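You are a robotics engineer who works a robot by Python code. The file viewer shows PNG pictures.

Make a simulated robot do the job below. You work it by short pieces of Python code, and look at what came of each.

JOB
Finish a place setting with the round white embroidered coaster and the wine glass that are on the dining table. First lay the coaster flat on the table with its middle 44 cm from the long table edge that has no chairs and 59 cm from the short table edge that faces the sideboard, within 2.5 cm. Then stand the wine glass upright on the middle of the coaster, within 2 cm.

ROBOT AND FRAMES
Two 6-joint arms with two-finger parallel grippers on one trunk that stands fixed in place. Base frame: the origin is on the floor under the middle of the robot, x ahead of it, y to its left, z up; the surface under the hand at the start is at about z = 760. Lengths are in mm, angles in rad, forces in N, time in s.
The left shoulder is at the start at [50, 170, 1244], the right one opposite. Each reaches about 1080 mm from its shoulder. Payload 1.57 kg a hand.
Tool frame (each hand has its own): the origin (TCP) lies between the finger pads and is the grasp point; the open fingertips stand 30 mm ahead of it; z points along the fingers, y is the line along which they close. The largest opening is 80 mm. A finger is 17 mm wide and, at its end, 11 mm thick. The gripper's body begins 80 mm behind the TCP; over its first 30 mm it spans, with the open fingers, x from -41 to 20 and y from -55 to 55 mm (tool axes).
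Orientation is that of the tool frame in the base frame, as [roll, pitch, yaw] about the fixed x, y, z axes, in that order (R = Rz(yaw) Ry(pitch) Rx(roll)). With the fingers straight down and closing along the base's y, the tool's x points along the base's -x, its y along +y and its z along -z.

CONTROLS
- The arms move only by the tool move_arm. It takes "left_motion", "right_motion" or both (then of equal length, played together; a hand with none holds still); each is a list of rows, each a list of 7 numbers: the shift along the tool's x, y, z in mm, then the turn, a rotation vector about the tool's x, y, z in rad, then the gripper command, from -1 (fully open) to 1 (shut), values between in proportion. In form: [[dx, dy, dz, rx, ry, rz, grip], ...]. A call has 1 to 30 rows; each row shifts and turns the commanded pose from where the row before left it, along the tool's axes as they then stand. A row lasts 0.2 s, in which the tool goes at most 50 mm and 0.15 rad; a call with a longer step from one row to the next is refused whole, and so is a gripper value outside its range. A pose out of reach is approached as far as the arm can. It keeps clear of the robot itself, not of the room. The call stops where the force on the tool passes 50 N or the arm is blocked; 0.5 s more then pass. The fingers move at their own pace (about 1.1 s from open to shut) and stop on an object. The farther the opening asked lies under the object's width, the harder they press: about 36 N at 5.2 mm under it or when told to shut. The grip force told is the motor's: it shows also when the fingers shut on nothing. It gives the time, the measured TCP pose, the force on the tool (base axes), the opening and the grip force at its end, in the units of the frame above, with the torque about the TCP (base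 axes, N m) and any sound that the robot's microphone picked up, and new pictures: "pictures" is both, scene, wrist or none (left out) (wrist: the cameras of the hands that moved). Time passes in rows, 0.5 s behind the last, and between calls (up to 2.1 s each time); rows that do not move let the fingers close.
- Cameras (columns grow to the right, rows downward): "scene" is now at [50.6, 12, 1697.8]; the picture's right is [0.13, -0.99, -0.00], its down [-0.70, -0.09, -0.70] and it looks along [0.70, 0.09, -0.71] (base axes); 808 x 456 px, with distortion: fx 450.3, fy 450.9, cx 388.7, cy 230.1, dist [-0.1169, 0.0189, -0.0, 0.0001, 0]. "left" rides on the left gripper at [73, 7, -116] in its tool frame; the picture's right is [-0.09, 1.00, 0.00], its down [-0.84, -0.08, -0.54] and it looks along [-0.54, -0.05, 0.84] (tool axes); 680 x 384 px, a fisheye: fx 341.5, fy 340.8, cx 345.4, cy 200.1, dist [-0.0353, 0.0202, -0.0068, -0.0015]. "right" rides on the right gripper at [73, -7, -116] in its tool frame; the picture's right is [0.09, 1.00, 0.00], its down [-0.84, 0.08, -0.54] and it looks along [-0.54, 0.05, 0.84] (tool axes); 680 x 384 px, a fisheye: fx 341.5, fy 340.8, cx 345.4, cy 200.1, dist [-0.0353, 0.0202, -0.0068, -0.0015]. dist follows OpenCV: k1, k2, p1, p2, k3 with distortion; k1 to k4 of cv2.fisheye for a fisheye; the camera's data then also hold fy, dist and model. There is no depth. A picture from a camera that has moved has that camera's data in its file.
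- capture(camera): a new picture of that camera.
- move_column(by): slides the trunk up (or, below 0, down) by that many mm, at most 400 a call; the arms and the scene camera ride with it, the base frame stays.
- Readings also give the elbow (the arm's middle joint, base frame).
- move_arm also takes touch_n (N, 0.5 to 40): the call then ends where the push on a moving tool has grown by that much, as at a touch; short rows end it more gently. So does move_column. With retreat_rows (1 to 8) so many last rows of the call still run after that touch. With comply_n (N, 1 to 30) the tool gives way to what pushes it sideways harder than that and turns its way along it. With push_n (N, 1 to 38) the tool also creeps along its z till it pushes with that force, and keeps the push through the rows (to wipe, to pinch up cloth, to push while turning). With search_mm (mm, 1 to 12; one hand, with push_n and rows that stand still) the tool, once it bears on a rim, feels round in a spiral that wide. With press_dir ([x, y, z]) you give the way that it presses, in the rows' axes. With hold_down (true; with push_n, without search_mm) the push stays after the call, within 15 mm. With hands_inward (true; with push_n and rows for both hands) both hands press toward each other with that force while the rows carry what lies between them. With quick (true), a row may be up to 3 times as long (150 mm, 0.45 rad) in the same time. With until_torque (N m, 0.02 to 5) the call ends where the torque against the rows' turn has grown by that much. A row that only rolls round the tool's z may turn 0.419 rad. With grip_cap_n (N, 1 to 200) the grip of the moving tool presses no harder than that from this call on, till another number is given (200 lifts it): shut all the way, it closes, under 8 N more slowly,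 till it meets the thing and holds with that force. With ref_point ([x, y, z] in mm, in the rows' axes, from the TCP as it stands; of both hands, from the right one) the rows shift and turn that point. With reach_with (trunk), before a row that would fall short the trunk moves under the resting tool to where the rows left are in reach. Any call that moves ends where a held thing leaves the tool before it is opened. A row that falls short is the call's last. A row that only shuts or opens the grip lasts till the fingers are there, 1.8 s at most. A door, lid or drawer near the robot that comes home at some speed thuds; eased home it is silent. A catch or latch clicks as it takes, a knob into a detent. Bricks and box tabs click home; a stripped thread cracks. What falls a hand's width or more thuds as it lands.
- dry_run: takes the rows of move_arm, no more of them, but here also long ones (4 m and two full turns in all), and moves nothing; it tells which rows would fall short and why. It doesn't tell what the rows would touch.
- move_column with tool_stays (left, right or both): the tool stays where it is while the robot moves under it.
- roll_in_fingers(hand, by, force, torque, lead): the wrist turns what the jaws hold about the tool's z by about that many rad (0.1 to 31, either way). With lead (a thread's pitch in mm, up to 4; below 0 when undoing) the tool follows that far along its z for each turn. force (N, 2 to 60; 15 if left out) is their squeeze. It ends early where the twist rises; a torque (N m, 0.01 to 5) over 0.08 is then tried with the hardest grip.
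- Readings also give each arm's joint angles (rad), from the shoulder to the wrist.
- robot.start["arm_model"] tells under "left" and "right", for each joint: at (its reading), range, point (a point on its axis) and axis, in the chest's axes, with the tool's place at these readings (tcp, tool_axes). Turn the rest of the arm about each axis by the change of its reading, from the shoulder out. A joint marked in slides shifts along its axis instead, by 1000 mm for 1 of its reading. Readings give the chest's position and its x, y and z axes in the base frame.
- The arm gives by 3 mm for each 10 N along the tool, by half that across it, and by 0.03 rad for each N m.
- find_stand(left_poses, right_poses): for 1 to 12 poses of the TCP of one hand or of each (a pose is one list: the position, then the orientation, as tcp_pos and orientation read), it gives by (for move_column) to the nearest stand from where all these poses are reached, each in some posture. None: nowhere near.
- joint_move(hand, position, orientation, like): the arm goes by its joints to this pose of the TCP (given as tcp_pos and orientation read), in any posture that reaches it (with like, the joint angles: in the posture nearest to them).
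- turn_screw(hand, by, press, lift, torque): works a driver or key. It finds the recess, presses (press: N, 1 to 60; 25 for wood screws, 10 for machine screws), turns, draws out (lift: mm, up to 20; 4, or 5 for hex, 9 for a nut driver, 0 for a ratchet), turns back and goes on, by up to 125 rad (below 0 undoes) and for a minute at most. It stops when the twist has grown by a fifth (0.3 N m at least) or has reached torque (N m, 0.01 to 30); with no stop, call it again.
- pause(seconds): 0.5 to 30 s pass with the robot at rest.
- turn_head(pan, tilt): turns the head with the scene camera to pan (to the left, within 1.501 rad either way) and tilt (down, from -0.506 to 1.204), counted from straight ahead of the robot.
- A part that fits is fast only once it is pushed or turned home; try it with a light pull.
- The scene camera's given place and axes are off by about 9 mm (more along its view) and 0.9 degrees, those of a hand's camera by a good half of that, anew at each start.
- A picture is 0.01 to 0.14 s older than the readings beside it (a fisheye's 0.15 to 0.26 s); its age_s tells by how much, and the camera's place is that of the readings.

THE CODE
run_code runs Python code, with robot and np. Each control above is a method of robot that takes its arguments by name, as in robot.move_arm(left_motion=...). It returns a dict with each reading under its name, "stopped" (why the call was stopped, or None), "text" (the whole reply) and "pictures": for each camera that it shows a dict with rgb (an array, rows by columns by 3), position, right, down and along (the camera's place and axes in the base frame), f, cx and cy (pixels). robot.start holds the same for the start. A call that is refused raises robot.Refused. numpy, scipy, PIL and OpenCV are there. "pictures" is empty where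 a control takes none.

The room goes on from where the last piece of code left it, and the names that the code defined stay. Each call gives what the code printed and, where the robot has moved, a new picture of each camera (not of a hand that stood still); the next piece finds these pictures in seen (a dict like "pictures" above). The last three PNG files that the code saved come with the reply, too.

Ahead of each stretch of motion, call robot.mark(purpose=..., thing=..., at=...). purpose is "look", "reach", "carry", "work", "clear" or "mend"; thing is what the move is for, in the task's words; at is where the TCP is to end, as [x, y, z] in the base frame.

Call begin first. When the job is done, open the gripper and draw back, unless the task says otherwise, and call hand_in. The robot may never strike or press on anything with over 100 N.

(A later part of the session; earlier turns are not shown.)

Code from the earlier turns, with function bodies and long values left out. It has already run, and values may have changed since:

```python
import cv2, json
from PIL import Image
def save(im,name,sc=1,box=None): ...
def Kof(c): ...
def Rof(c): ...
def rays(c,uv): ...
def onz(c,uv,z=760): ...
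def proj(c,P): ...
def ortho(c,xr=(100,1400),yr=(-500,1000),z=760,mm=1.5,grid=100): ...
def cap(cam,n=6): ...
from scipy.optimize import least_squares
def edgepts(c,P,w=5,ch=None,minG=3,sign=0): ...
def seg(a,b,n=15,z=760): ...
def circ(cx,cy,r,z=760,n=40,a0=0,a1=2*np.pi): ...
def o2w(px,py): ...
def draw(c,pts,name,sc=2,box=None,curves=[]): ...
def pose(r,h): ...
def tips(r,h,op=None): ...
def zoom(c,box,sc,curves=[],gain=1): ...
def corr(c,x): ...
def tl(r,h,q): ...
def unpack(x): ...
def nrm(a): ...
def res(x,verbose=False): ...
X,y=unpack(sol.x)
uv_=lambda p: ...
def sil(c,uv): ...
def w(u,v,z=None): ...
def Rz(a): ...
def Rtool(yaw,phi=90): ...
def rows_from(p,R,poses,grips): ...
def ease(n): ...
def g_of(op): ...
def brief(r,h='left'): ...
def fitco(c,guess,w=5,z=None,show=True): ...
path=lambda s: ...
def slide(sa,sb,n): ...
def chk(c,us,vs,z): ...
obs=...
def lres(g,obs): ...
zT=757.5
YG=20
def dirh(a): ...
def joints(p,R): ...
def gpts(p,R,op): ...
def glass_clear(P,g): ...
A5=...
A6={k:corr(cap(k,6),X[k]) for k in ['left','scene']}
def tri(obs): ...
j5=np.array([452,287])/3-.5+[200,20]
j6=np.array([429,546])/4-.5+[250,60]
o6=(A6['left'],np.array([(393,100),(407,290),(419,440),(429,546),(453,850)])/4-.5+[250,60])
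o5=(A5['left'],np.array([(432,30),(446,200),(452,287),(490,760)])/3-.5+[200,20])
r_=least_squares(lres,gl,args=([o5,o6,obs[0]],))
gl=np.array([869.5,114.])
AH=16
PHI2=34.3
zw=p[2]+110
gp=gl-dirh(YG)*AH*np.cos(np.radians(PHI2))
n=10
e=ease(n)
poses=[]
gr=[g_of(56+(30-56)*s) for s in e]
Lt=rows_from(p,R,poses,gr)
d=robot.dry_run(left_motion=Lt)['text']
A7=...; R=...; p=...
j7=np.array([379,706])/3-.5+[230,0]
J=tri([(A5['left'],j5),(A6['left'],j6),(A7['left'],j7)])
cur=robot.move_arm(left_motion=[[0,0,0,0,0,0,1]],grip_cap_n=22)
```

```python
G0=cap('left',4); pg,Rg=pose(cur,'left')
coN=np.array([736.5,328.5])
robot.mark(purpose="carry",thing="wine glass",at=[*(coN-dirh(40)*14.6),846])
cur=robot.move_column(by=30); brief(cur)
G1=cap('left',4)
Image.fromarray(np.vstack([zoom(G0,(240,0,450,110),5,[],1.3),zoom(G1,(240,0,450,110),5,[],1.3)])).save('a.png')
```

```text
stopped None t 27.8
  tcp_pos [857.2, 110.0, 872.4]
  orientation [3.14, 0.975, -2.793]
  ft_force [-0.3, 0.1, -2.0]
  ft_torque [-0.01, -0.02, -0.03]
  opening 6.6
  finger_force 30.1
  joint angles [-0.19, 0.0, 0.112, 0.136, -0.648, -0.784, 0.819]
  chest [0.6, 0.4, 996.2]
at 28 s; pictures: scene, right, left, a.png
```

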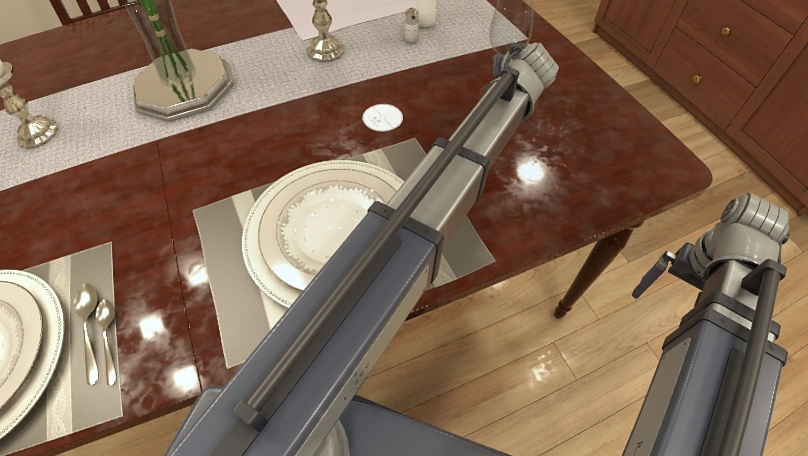

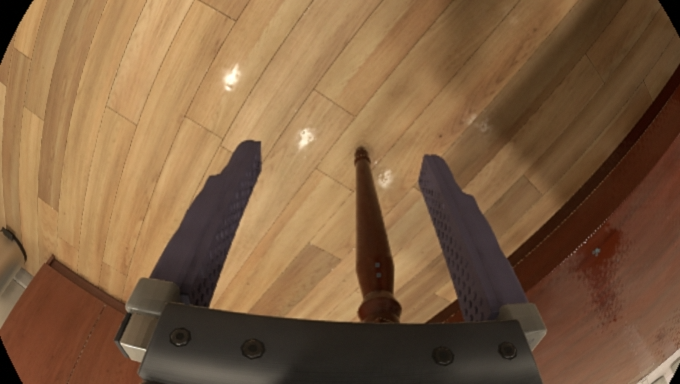

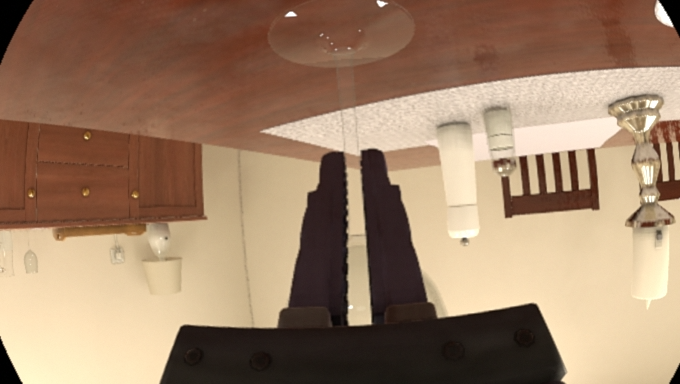

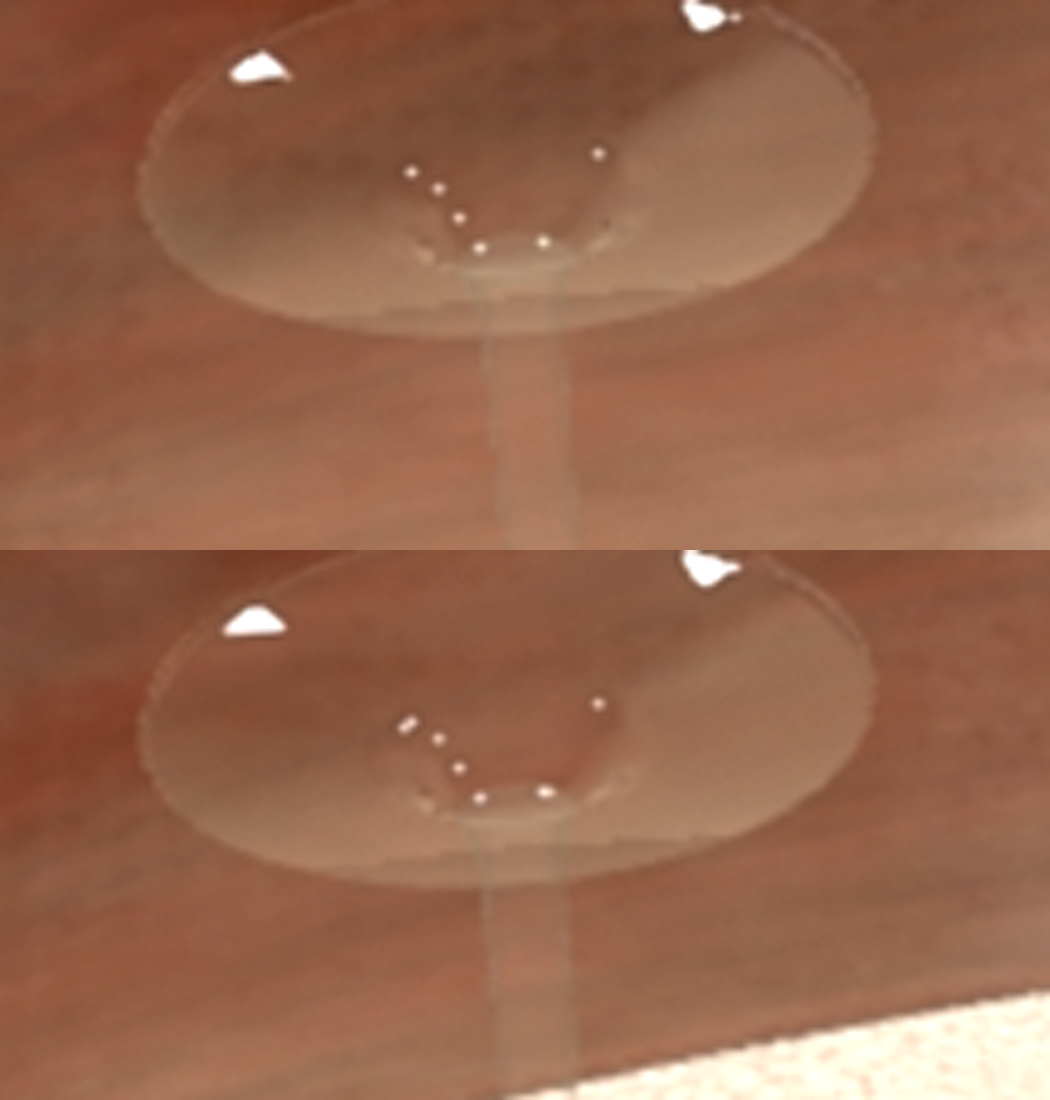

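```python
p,R=pose(cur,'left'); R=Rtool(YG,PHI2); off=17.7*np.cos(np.radians(PHI2)); YP=38
g0=p[:2]+dirh(YG)*off; n=15; poses=[]
for s in ease(n):
    yw=YG+(YP-YG)*s; poses.append((np.r_[g0+(coN-g0)*s-dirh(yw)*off,p[2]],Rtool(yw,PHI2)))
Lt=rows_from(p,R,poses,[1]*n); d=robot.dry_run(left_motion=Lt)['text']; print(d,poses[-1][0])
if 'every row' in d:
    cur=robot.move_arm(left_motion=Lt); brief(cur)
    A8={k:corr(cap(k,4),X[k]) for k in ['left','scene']}
    p,R=pose(cur,'left'); sp_=p+R@[0,0,17.7]; print('stem',sp_, 'tilt',np.degrees(np.arccos((R@Rg.T)[2,2])))
    for z in (758,761,764): fitco(A8['left'],coN,8,z)
    Image.fromarray(zoom(A8['left'],(230,0,480,200),4,[circ(*coN,44.5,761)])).save('a.png')
    Image.fromarray(zoom(A8['scene'],(330,0,450,160),6,[circ(*coN,44.5,761)])).save('b.png')
```

```text
every row is in reach [725.  319.5 872.4]
stopped None t 31.5
  tcp_pos [724.6, 318.7, 872.6]
  orientation [-3.138, 0.972, -2.474]
  ft_force [0.1, -0.5, -1.5]
  ft_torque [-0.01, 0.02, 0.0]
  opening 6.6
  finger_force 29.5
  joint angles [0.068, 0.0, 0.054, 0.077, -0.689, -0.817, 0.881]
  chest [0.4, 0.7, 996.1]
stem [736.1 327.7 862.6] tilt 0.17687226791389557
coaster [742.3 335.6  44.7] n 21 uv [590.9 450.4]
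coaster [738.4 333.   44.2] n 27 uv [591.9 445.8]
coaster [735.  330.5  43.1] n 29 uv [592.5 441.7]
at 32 s; pictures: scene, left, a.png, b.png
```

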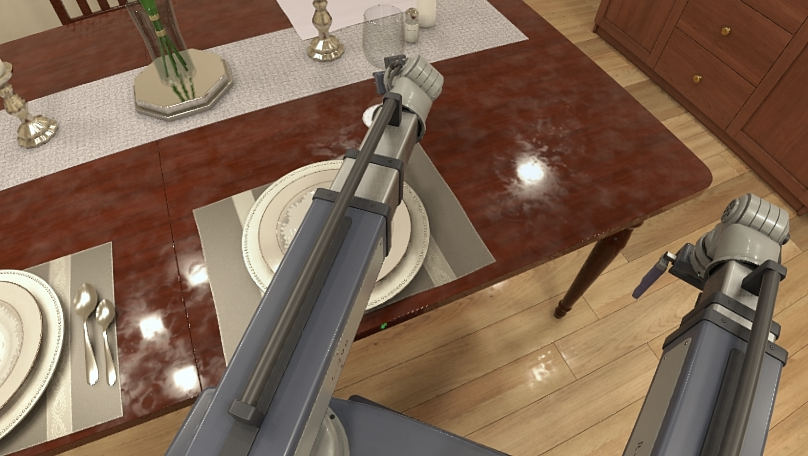

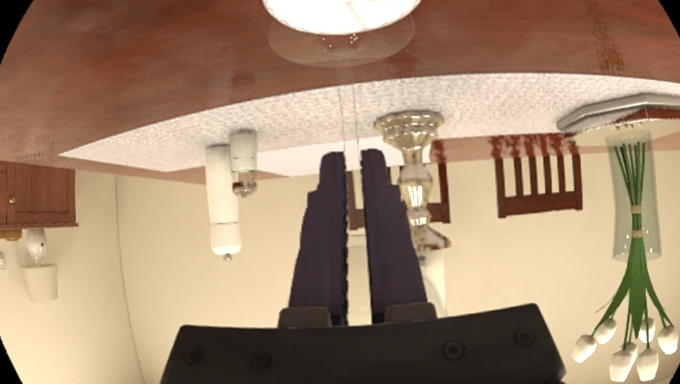

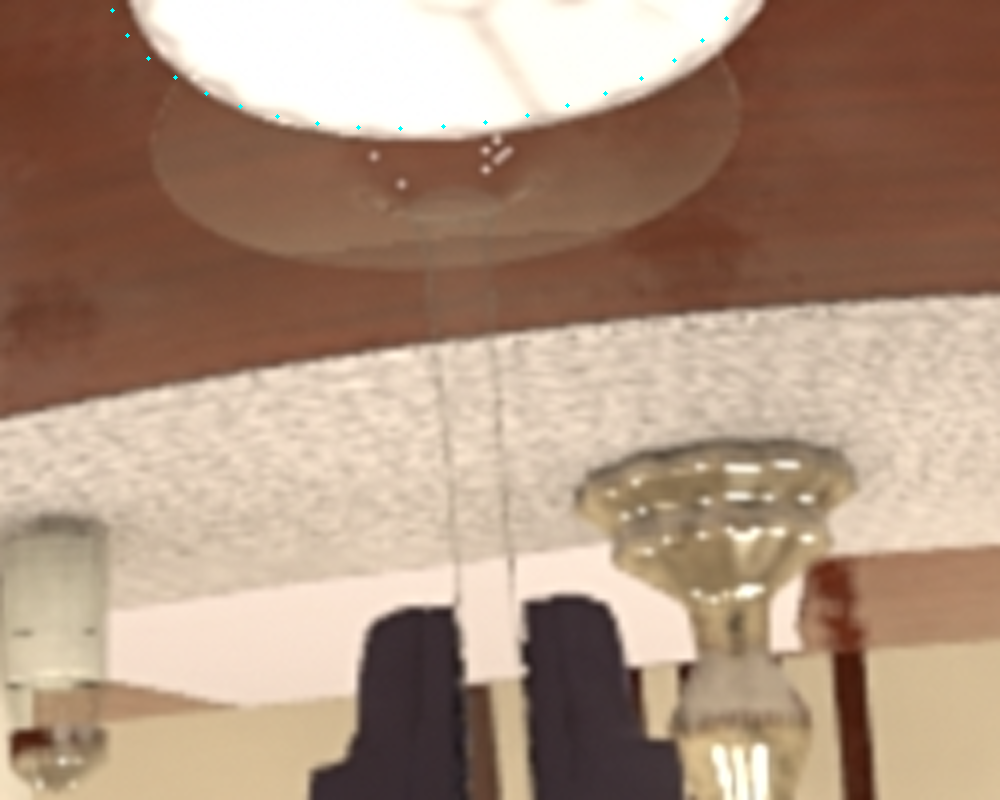

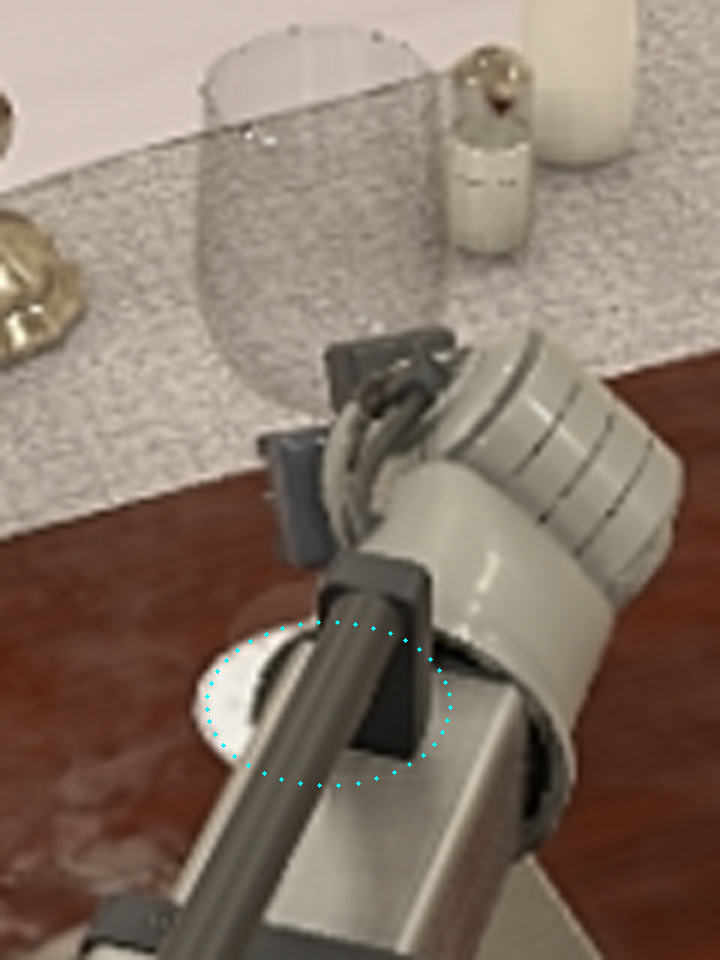

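```python
cur=robot.move_column(by=-28.5,touch_n=2.5); brief(cur); print(cur['text'][-200:])
G2=cap('left',4)
Image.fromarray(zoom(G2,(230,0,460,110),5,[],0.9)).save('a.png')
```

```text
stopped None t 33.8
  tcp_pos [724.6, 318.6, 844.1]
  orientation [-3.14, 0.971, -2.475]
  ft_force [-0.4, -0.2, 0.2]
  ft_torque [0.02, 0.01, 0.03]
  opening 6.6
  finger_force 30.2
  joint angles [0.07, 0.0, 0.054, 0.079, -0.688, -0.819, 0.878]
  chest [1.1, -0.8, 968.2]
]
trunk travel left (down, up): [-474.0, 496.0]
chest position: [1.1, -0.8, 968.2]
chest axes: [[1.0, 0.0, -0.0004], [0.0, 1.0, 0.0], [0.0004, 0.0, 1.0]]
head pan, tilt: [0.398, 0.951]
stops so far: 1
at 34 s; pictures: scene, right, left, a.png
```

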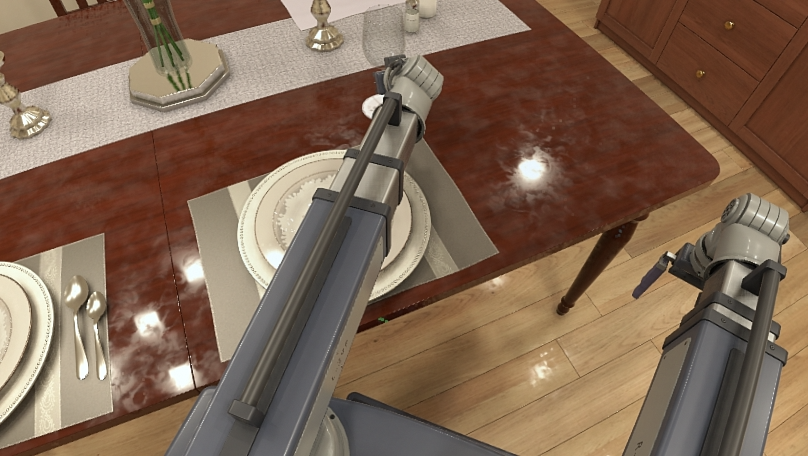

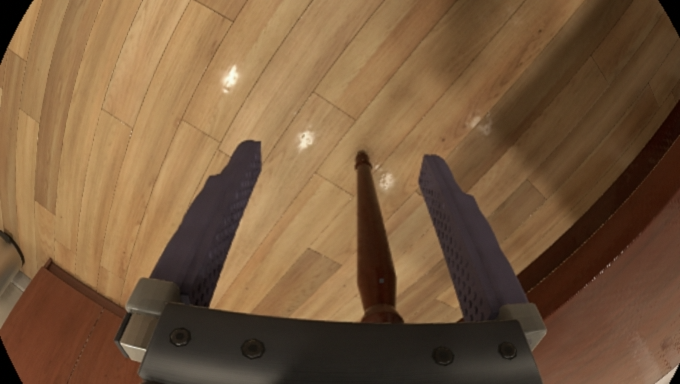

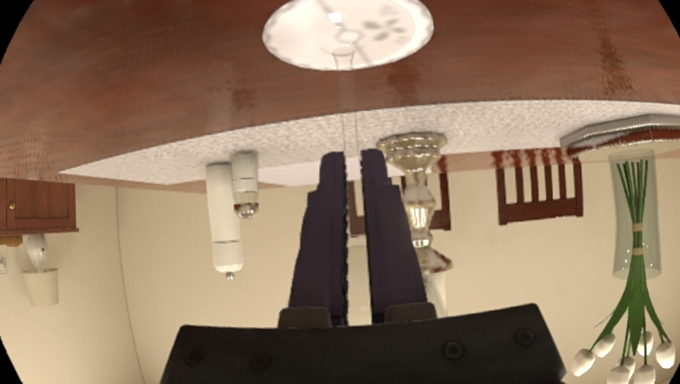

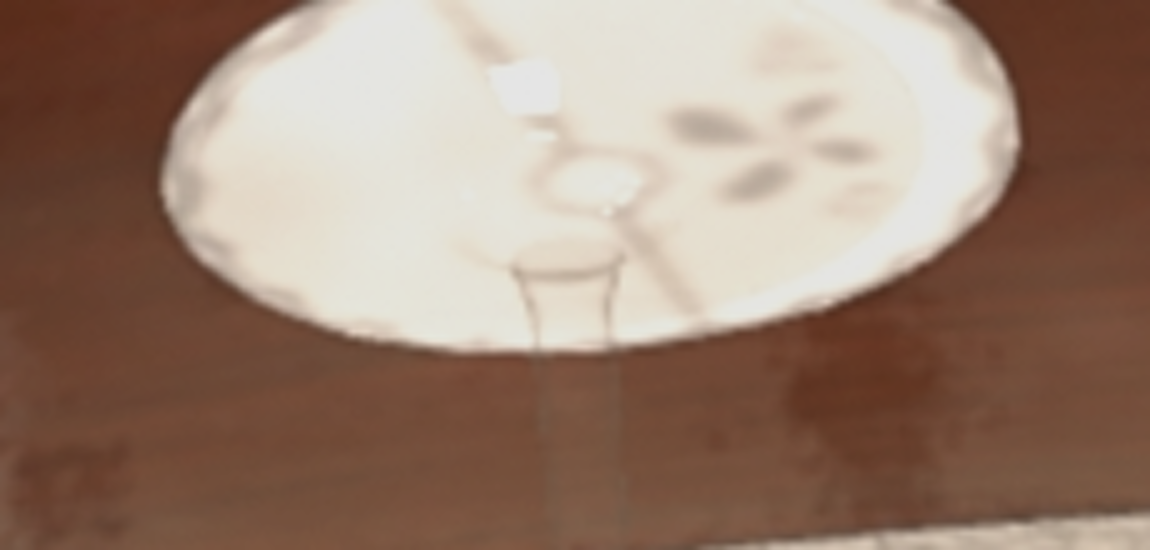

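```python
q=robot.pause(seconds=0.6); print(q['left_ft_force'],q['left_ft_torque'])
if q['left_ft_force'][2]>-0.9:
    p,R=pose(q,'left'); R=Rtool(YP,PHI2)
    robot.mark(purpose="clear",thing="wine glass",at=[*(p[:2]-dirh(YP)*95),p[2]])
    cur=robot.move_arm(left_motion=[[0,0,0,0,0,0,g_of(14)],[0,0,0,0,0,0,g_of(26)],[0,0,0,0,0,0,g_of(44)]]); brief(cur)
```

```text
[0.2, 0.4, 0.0] [0.0, 0.01, 0.03]
stopped None t 36.0
  tcp_pos [724.6, 318.1, 844.5]
  orientation [-3.14, 0.972, -2.475]
  ft_force [0.2, -1.1, 0.6]
  ft_torque [0.01, 0.01, -0.01]
  opening 43.8
  finger_force 0.0
  joint angles [0.068, 0.0, 0.054, 0.079, -0.689, -0.819, 0.88]
  chest [1.0, -0.9, 968.3]
at 36 s; pictures: scene, left
```

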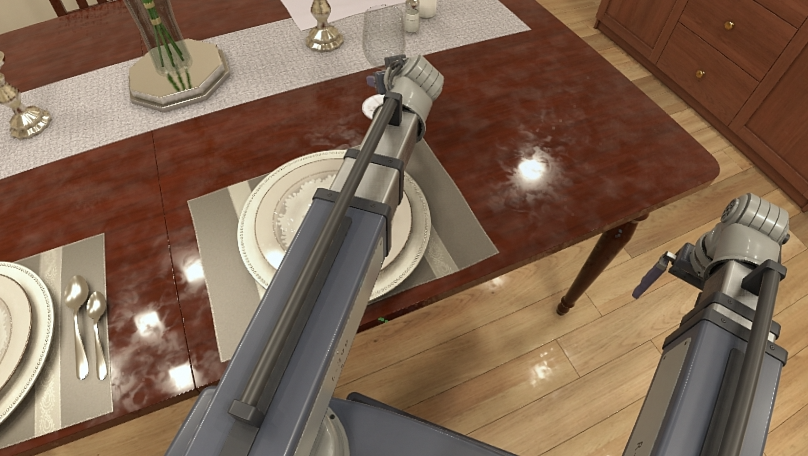

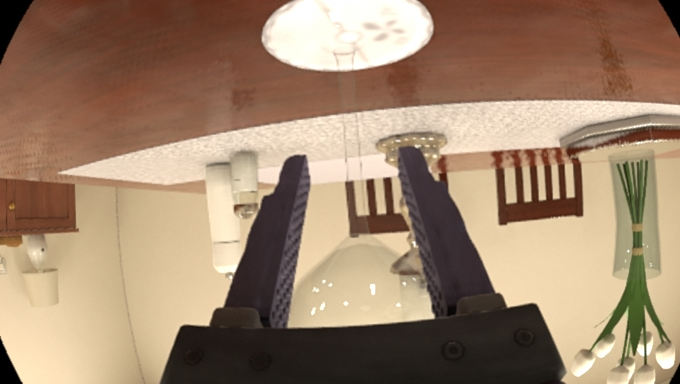

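```python
p,R=pose(cur,'left'); R=Rtool(YP,PHI2); c1=p[:2]-dirh(YP)*115; end=np.array([635,175.]); n=11; e=ease(n)
poses=[(np.r_[(1-s)**2*p[:2]+2*s*(1-s)*c1+s*s*end,p[2]],R) for s in e]
gr=[g_of(44+36*min(1,s*1.5)) for s in e]
print([round(glass_clear(gpts(q,Q,40*(1-g)),np.array([736.1,327.7]))) for (q,Q),g in zip(poses,gr)],[round(joints(q,Q)[1]) for q,Q in poses])
Lt=rows_from(p,R,poses,gr); d=robot.dry_run(left_motion=Lt)['text']; print(d)
if 'every row' in d:
    robot.mark(purpose="clear",thing="wine glass",at=[*end,p[2]+120])
    cur=robot.move_arm(left_motion=Lt); brief(cur)
    A9={k:corr(cap(k,3),X[k]) for k in ['left']}
    if cur['stopped'] is None:
        cur=robot.move_column(by=120); print(cur['text'])
    F={k:corr(cap(k,6),X[k]) for k in ['left','scene']}
    cf=fitco(F['scene'],coN,4,760)
    Image.fromarray(zoom(F['scene'],(330,10,450,180),6,[np.array([[*cf[:2],760+h] for h in range(0,230,20)])],1.0)).save('a.png')
    Image.fromarray(cv2.resize(A9['left']['rgb'][::-1,::-1],None,fx=2,fy=2,interpolation=cv2.INTER_CUBIC)).save('b.png')
```

```text
[17, 19, 29, 48, 62, 78, 93, 105, 114, 119, 121] [529, 518, 503, 487, 472, 461, 455, 452, 453, 455, 455]
every row is in reach
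stopped None t 38.5
  tcp_pos [635.6, 174.5, 843.6]
  orientation [-3.14, 0.972, -2.475]
  ft_force [-1.1, 0.2, -0.5]
  ft_torque [0.01, -0.03, 0.0]
  opening 79.8
  finger_force 0.1
  joint angles [-0.239, 0.0, 0.016, 0.038, -0.857, -1.035, 1.155]
  chest [0.8, -1.1, 968.3]
t: 40.4
left_tcp_pos: [635.3, 174.0, 964.2]
left_orientation: [-3.14, 0.974, -2.475]
left_ft_force: [-0.4, -0.3, -0.5]
left_ft_torque: [0.01, 0.01, -0.01]
left_opening: 79.8
left_finger_force: 0.0
left_joint angles: [-0.239, 0.0, 0.016, 0.038, -0.857, -1.035, 1.155]
left_elbow: [396.1, 85.2, 1086.8]
right_tcp_pos: [488.4, -280.0, 867.2]
right_orientation: [3.138, -0.001, 2.895]
right_ft_force: [0.3, 0.6, -0.3]
right_ft_torque: [-0.01, -0.01, 0.0]
right_opening: 80.0
right_finger_force: 0.1
right_joint angles: [0.248, 0.0, 0.012, 0.042, 0.003, -1.571, -0.002]
right_elbow: [390.2, -255.5, 1087.1]
trunk travel left (down, up): [-594.0, 376.0]
chest position: [0.2, 1.1, 1087.4]
chest axes: [[1.0, 0.0, -0.0002], [0.0, 1.0, 0.0003], [0.0002, -0.0003, 1.0]]
head pan, tilt: [0.398, 0.951]
stops so far: 1
coaster [734.7 331.9  44.1] n 60 uv [593.7 442.5]
at 40 s; pictures: scene, right, left, a.png, b.png
```

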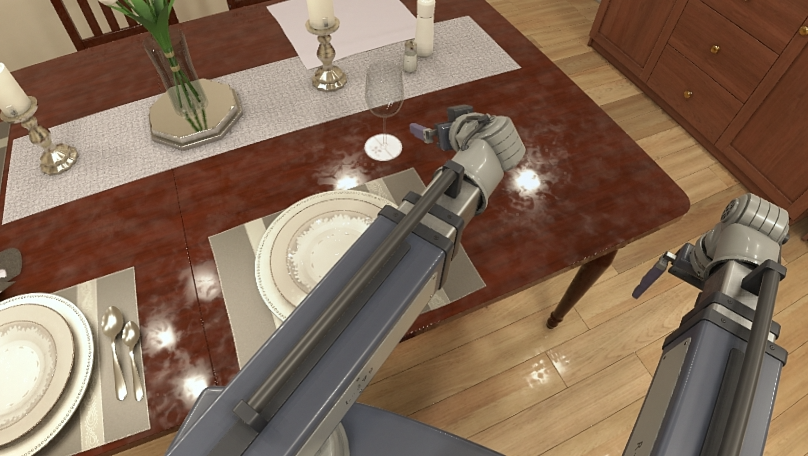

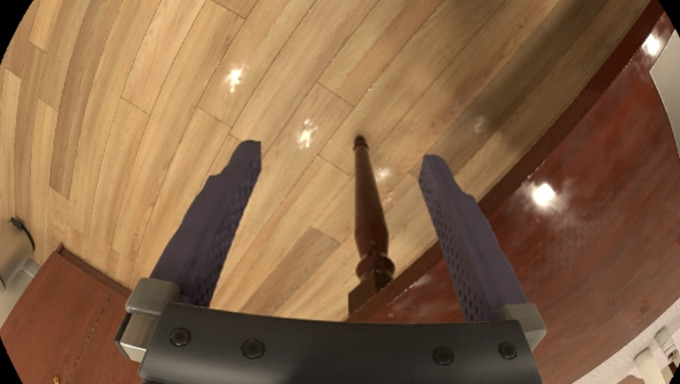

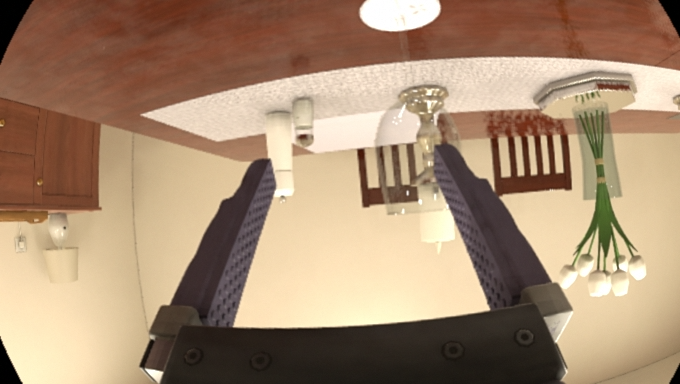

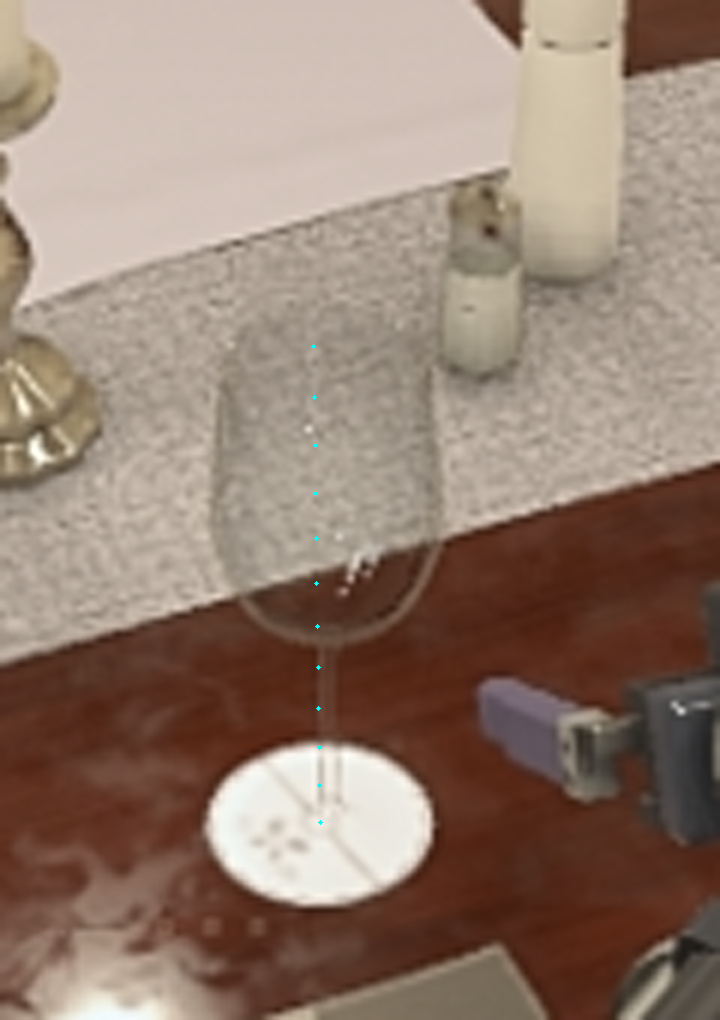

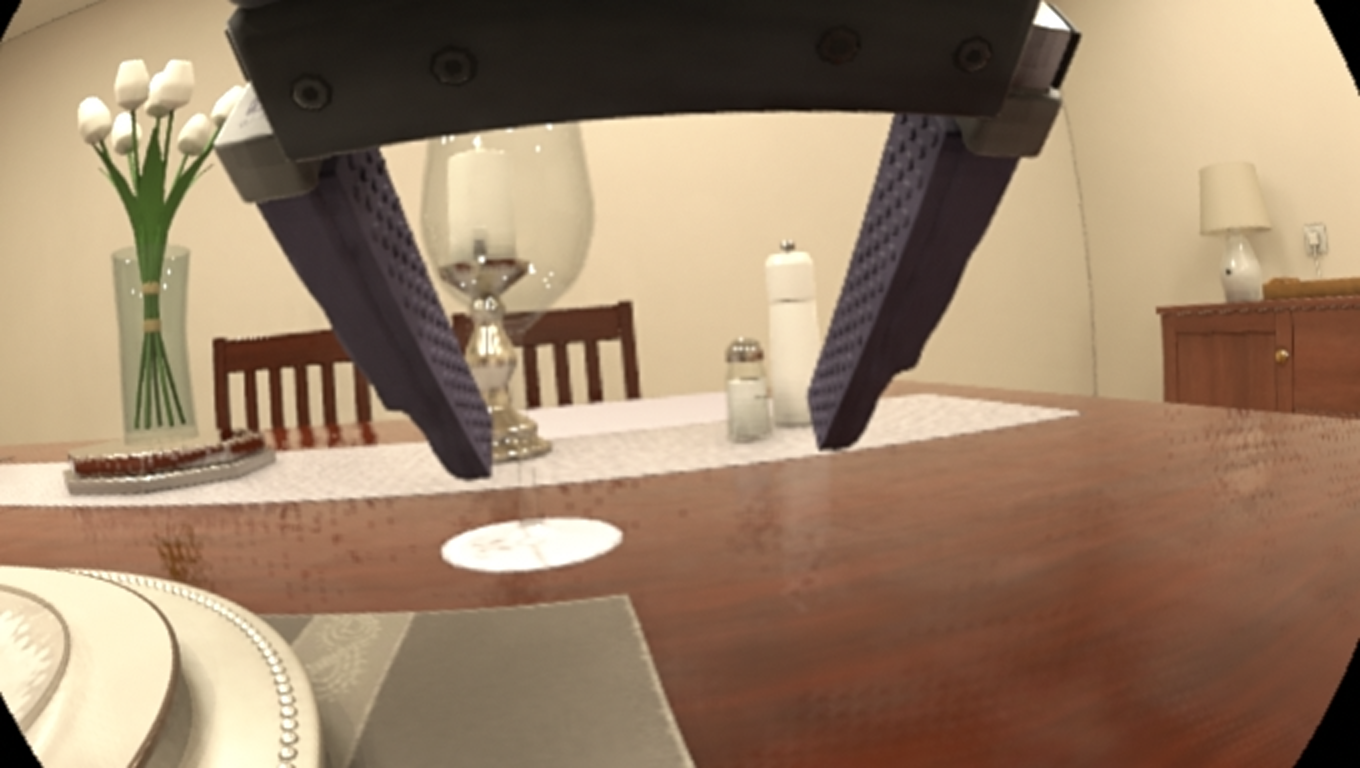

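Request:
hand_in()

```text
Handed in.
```

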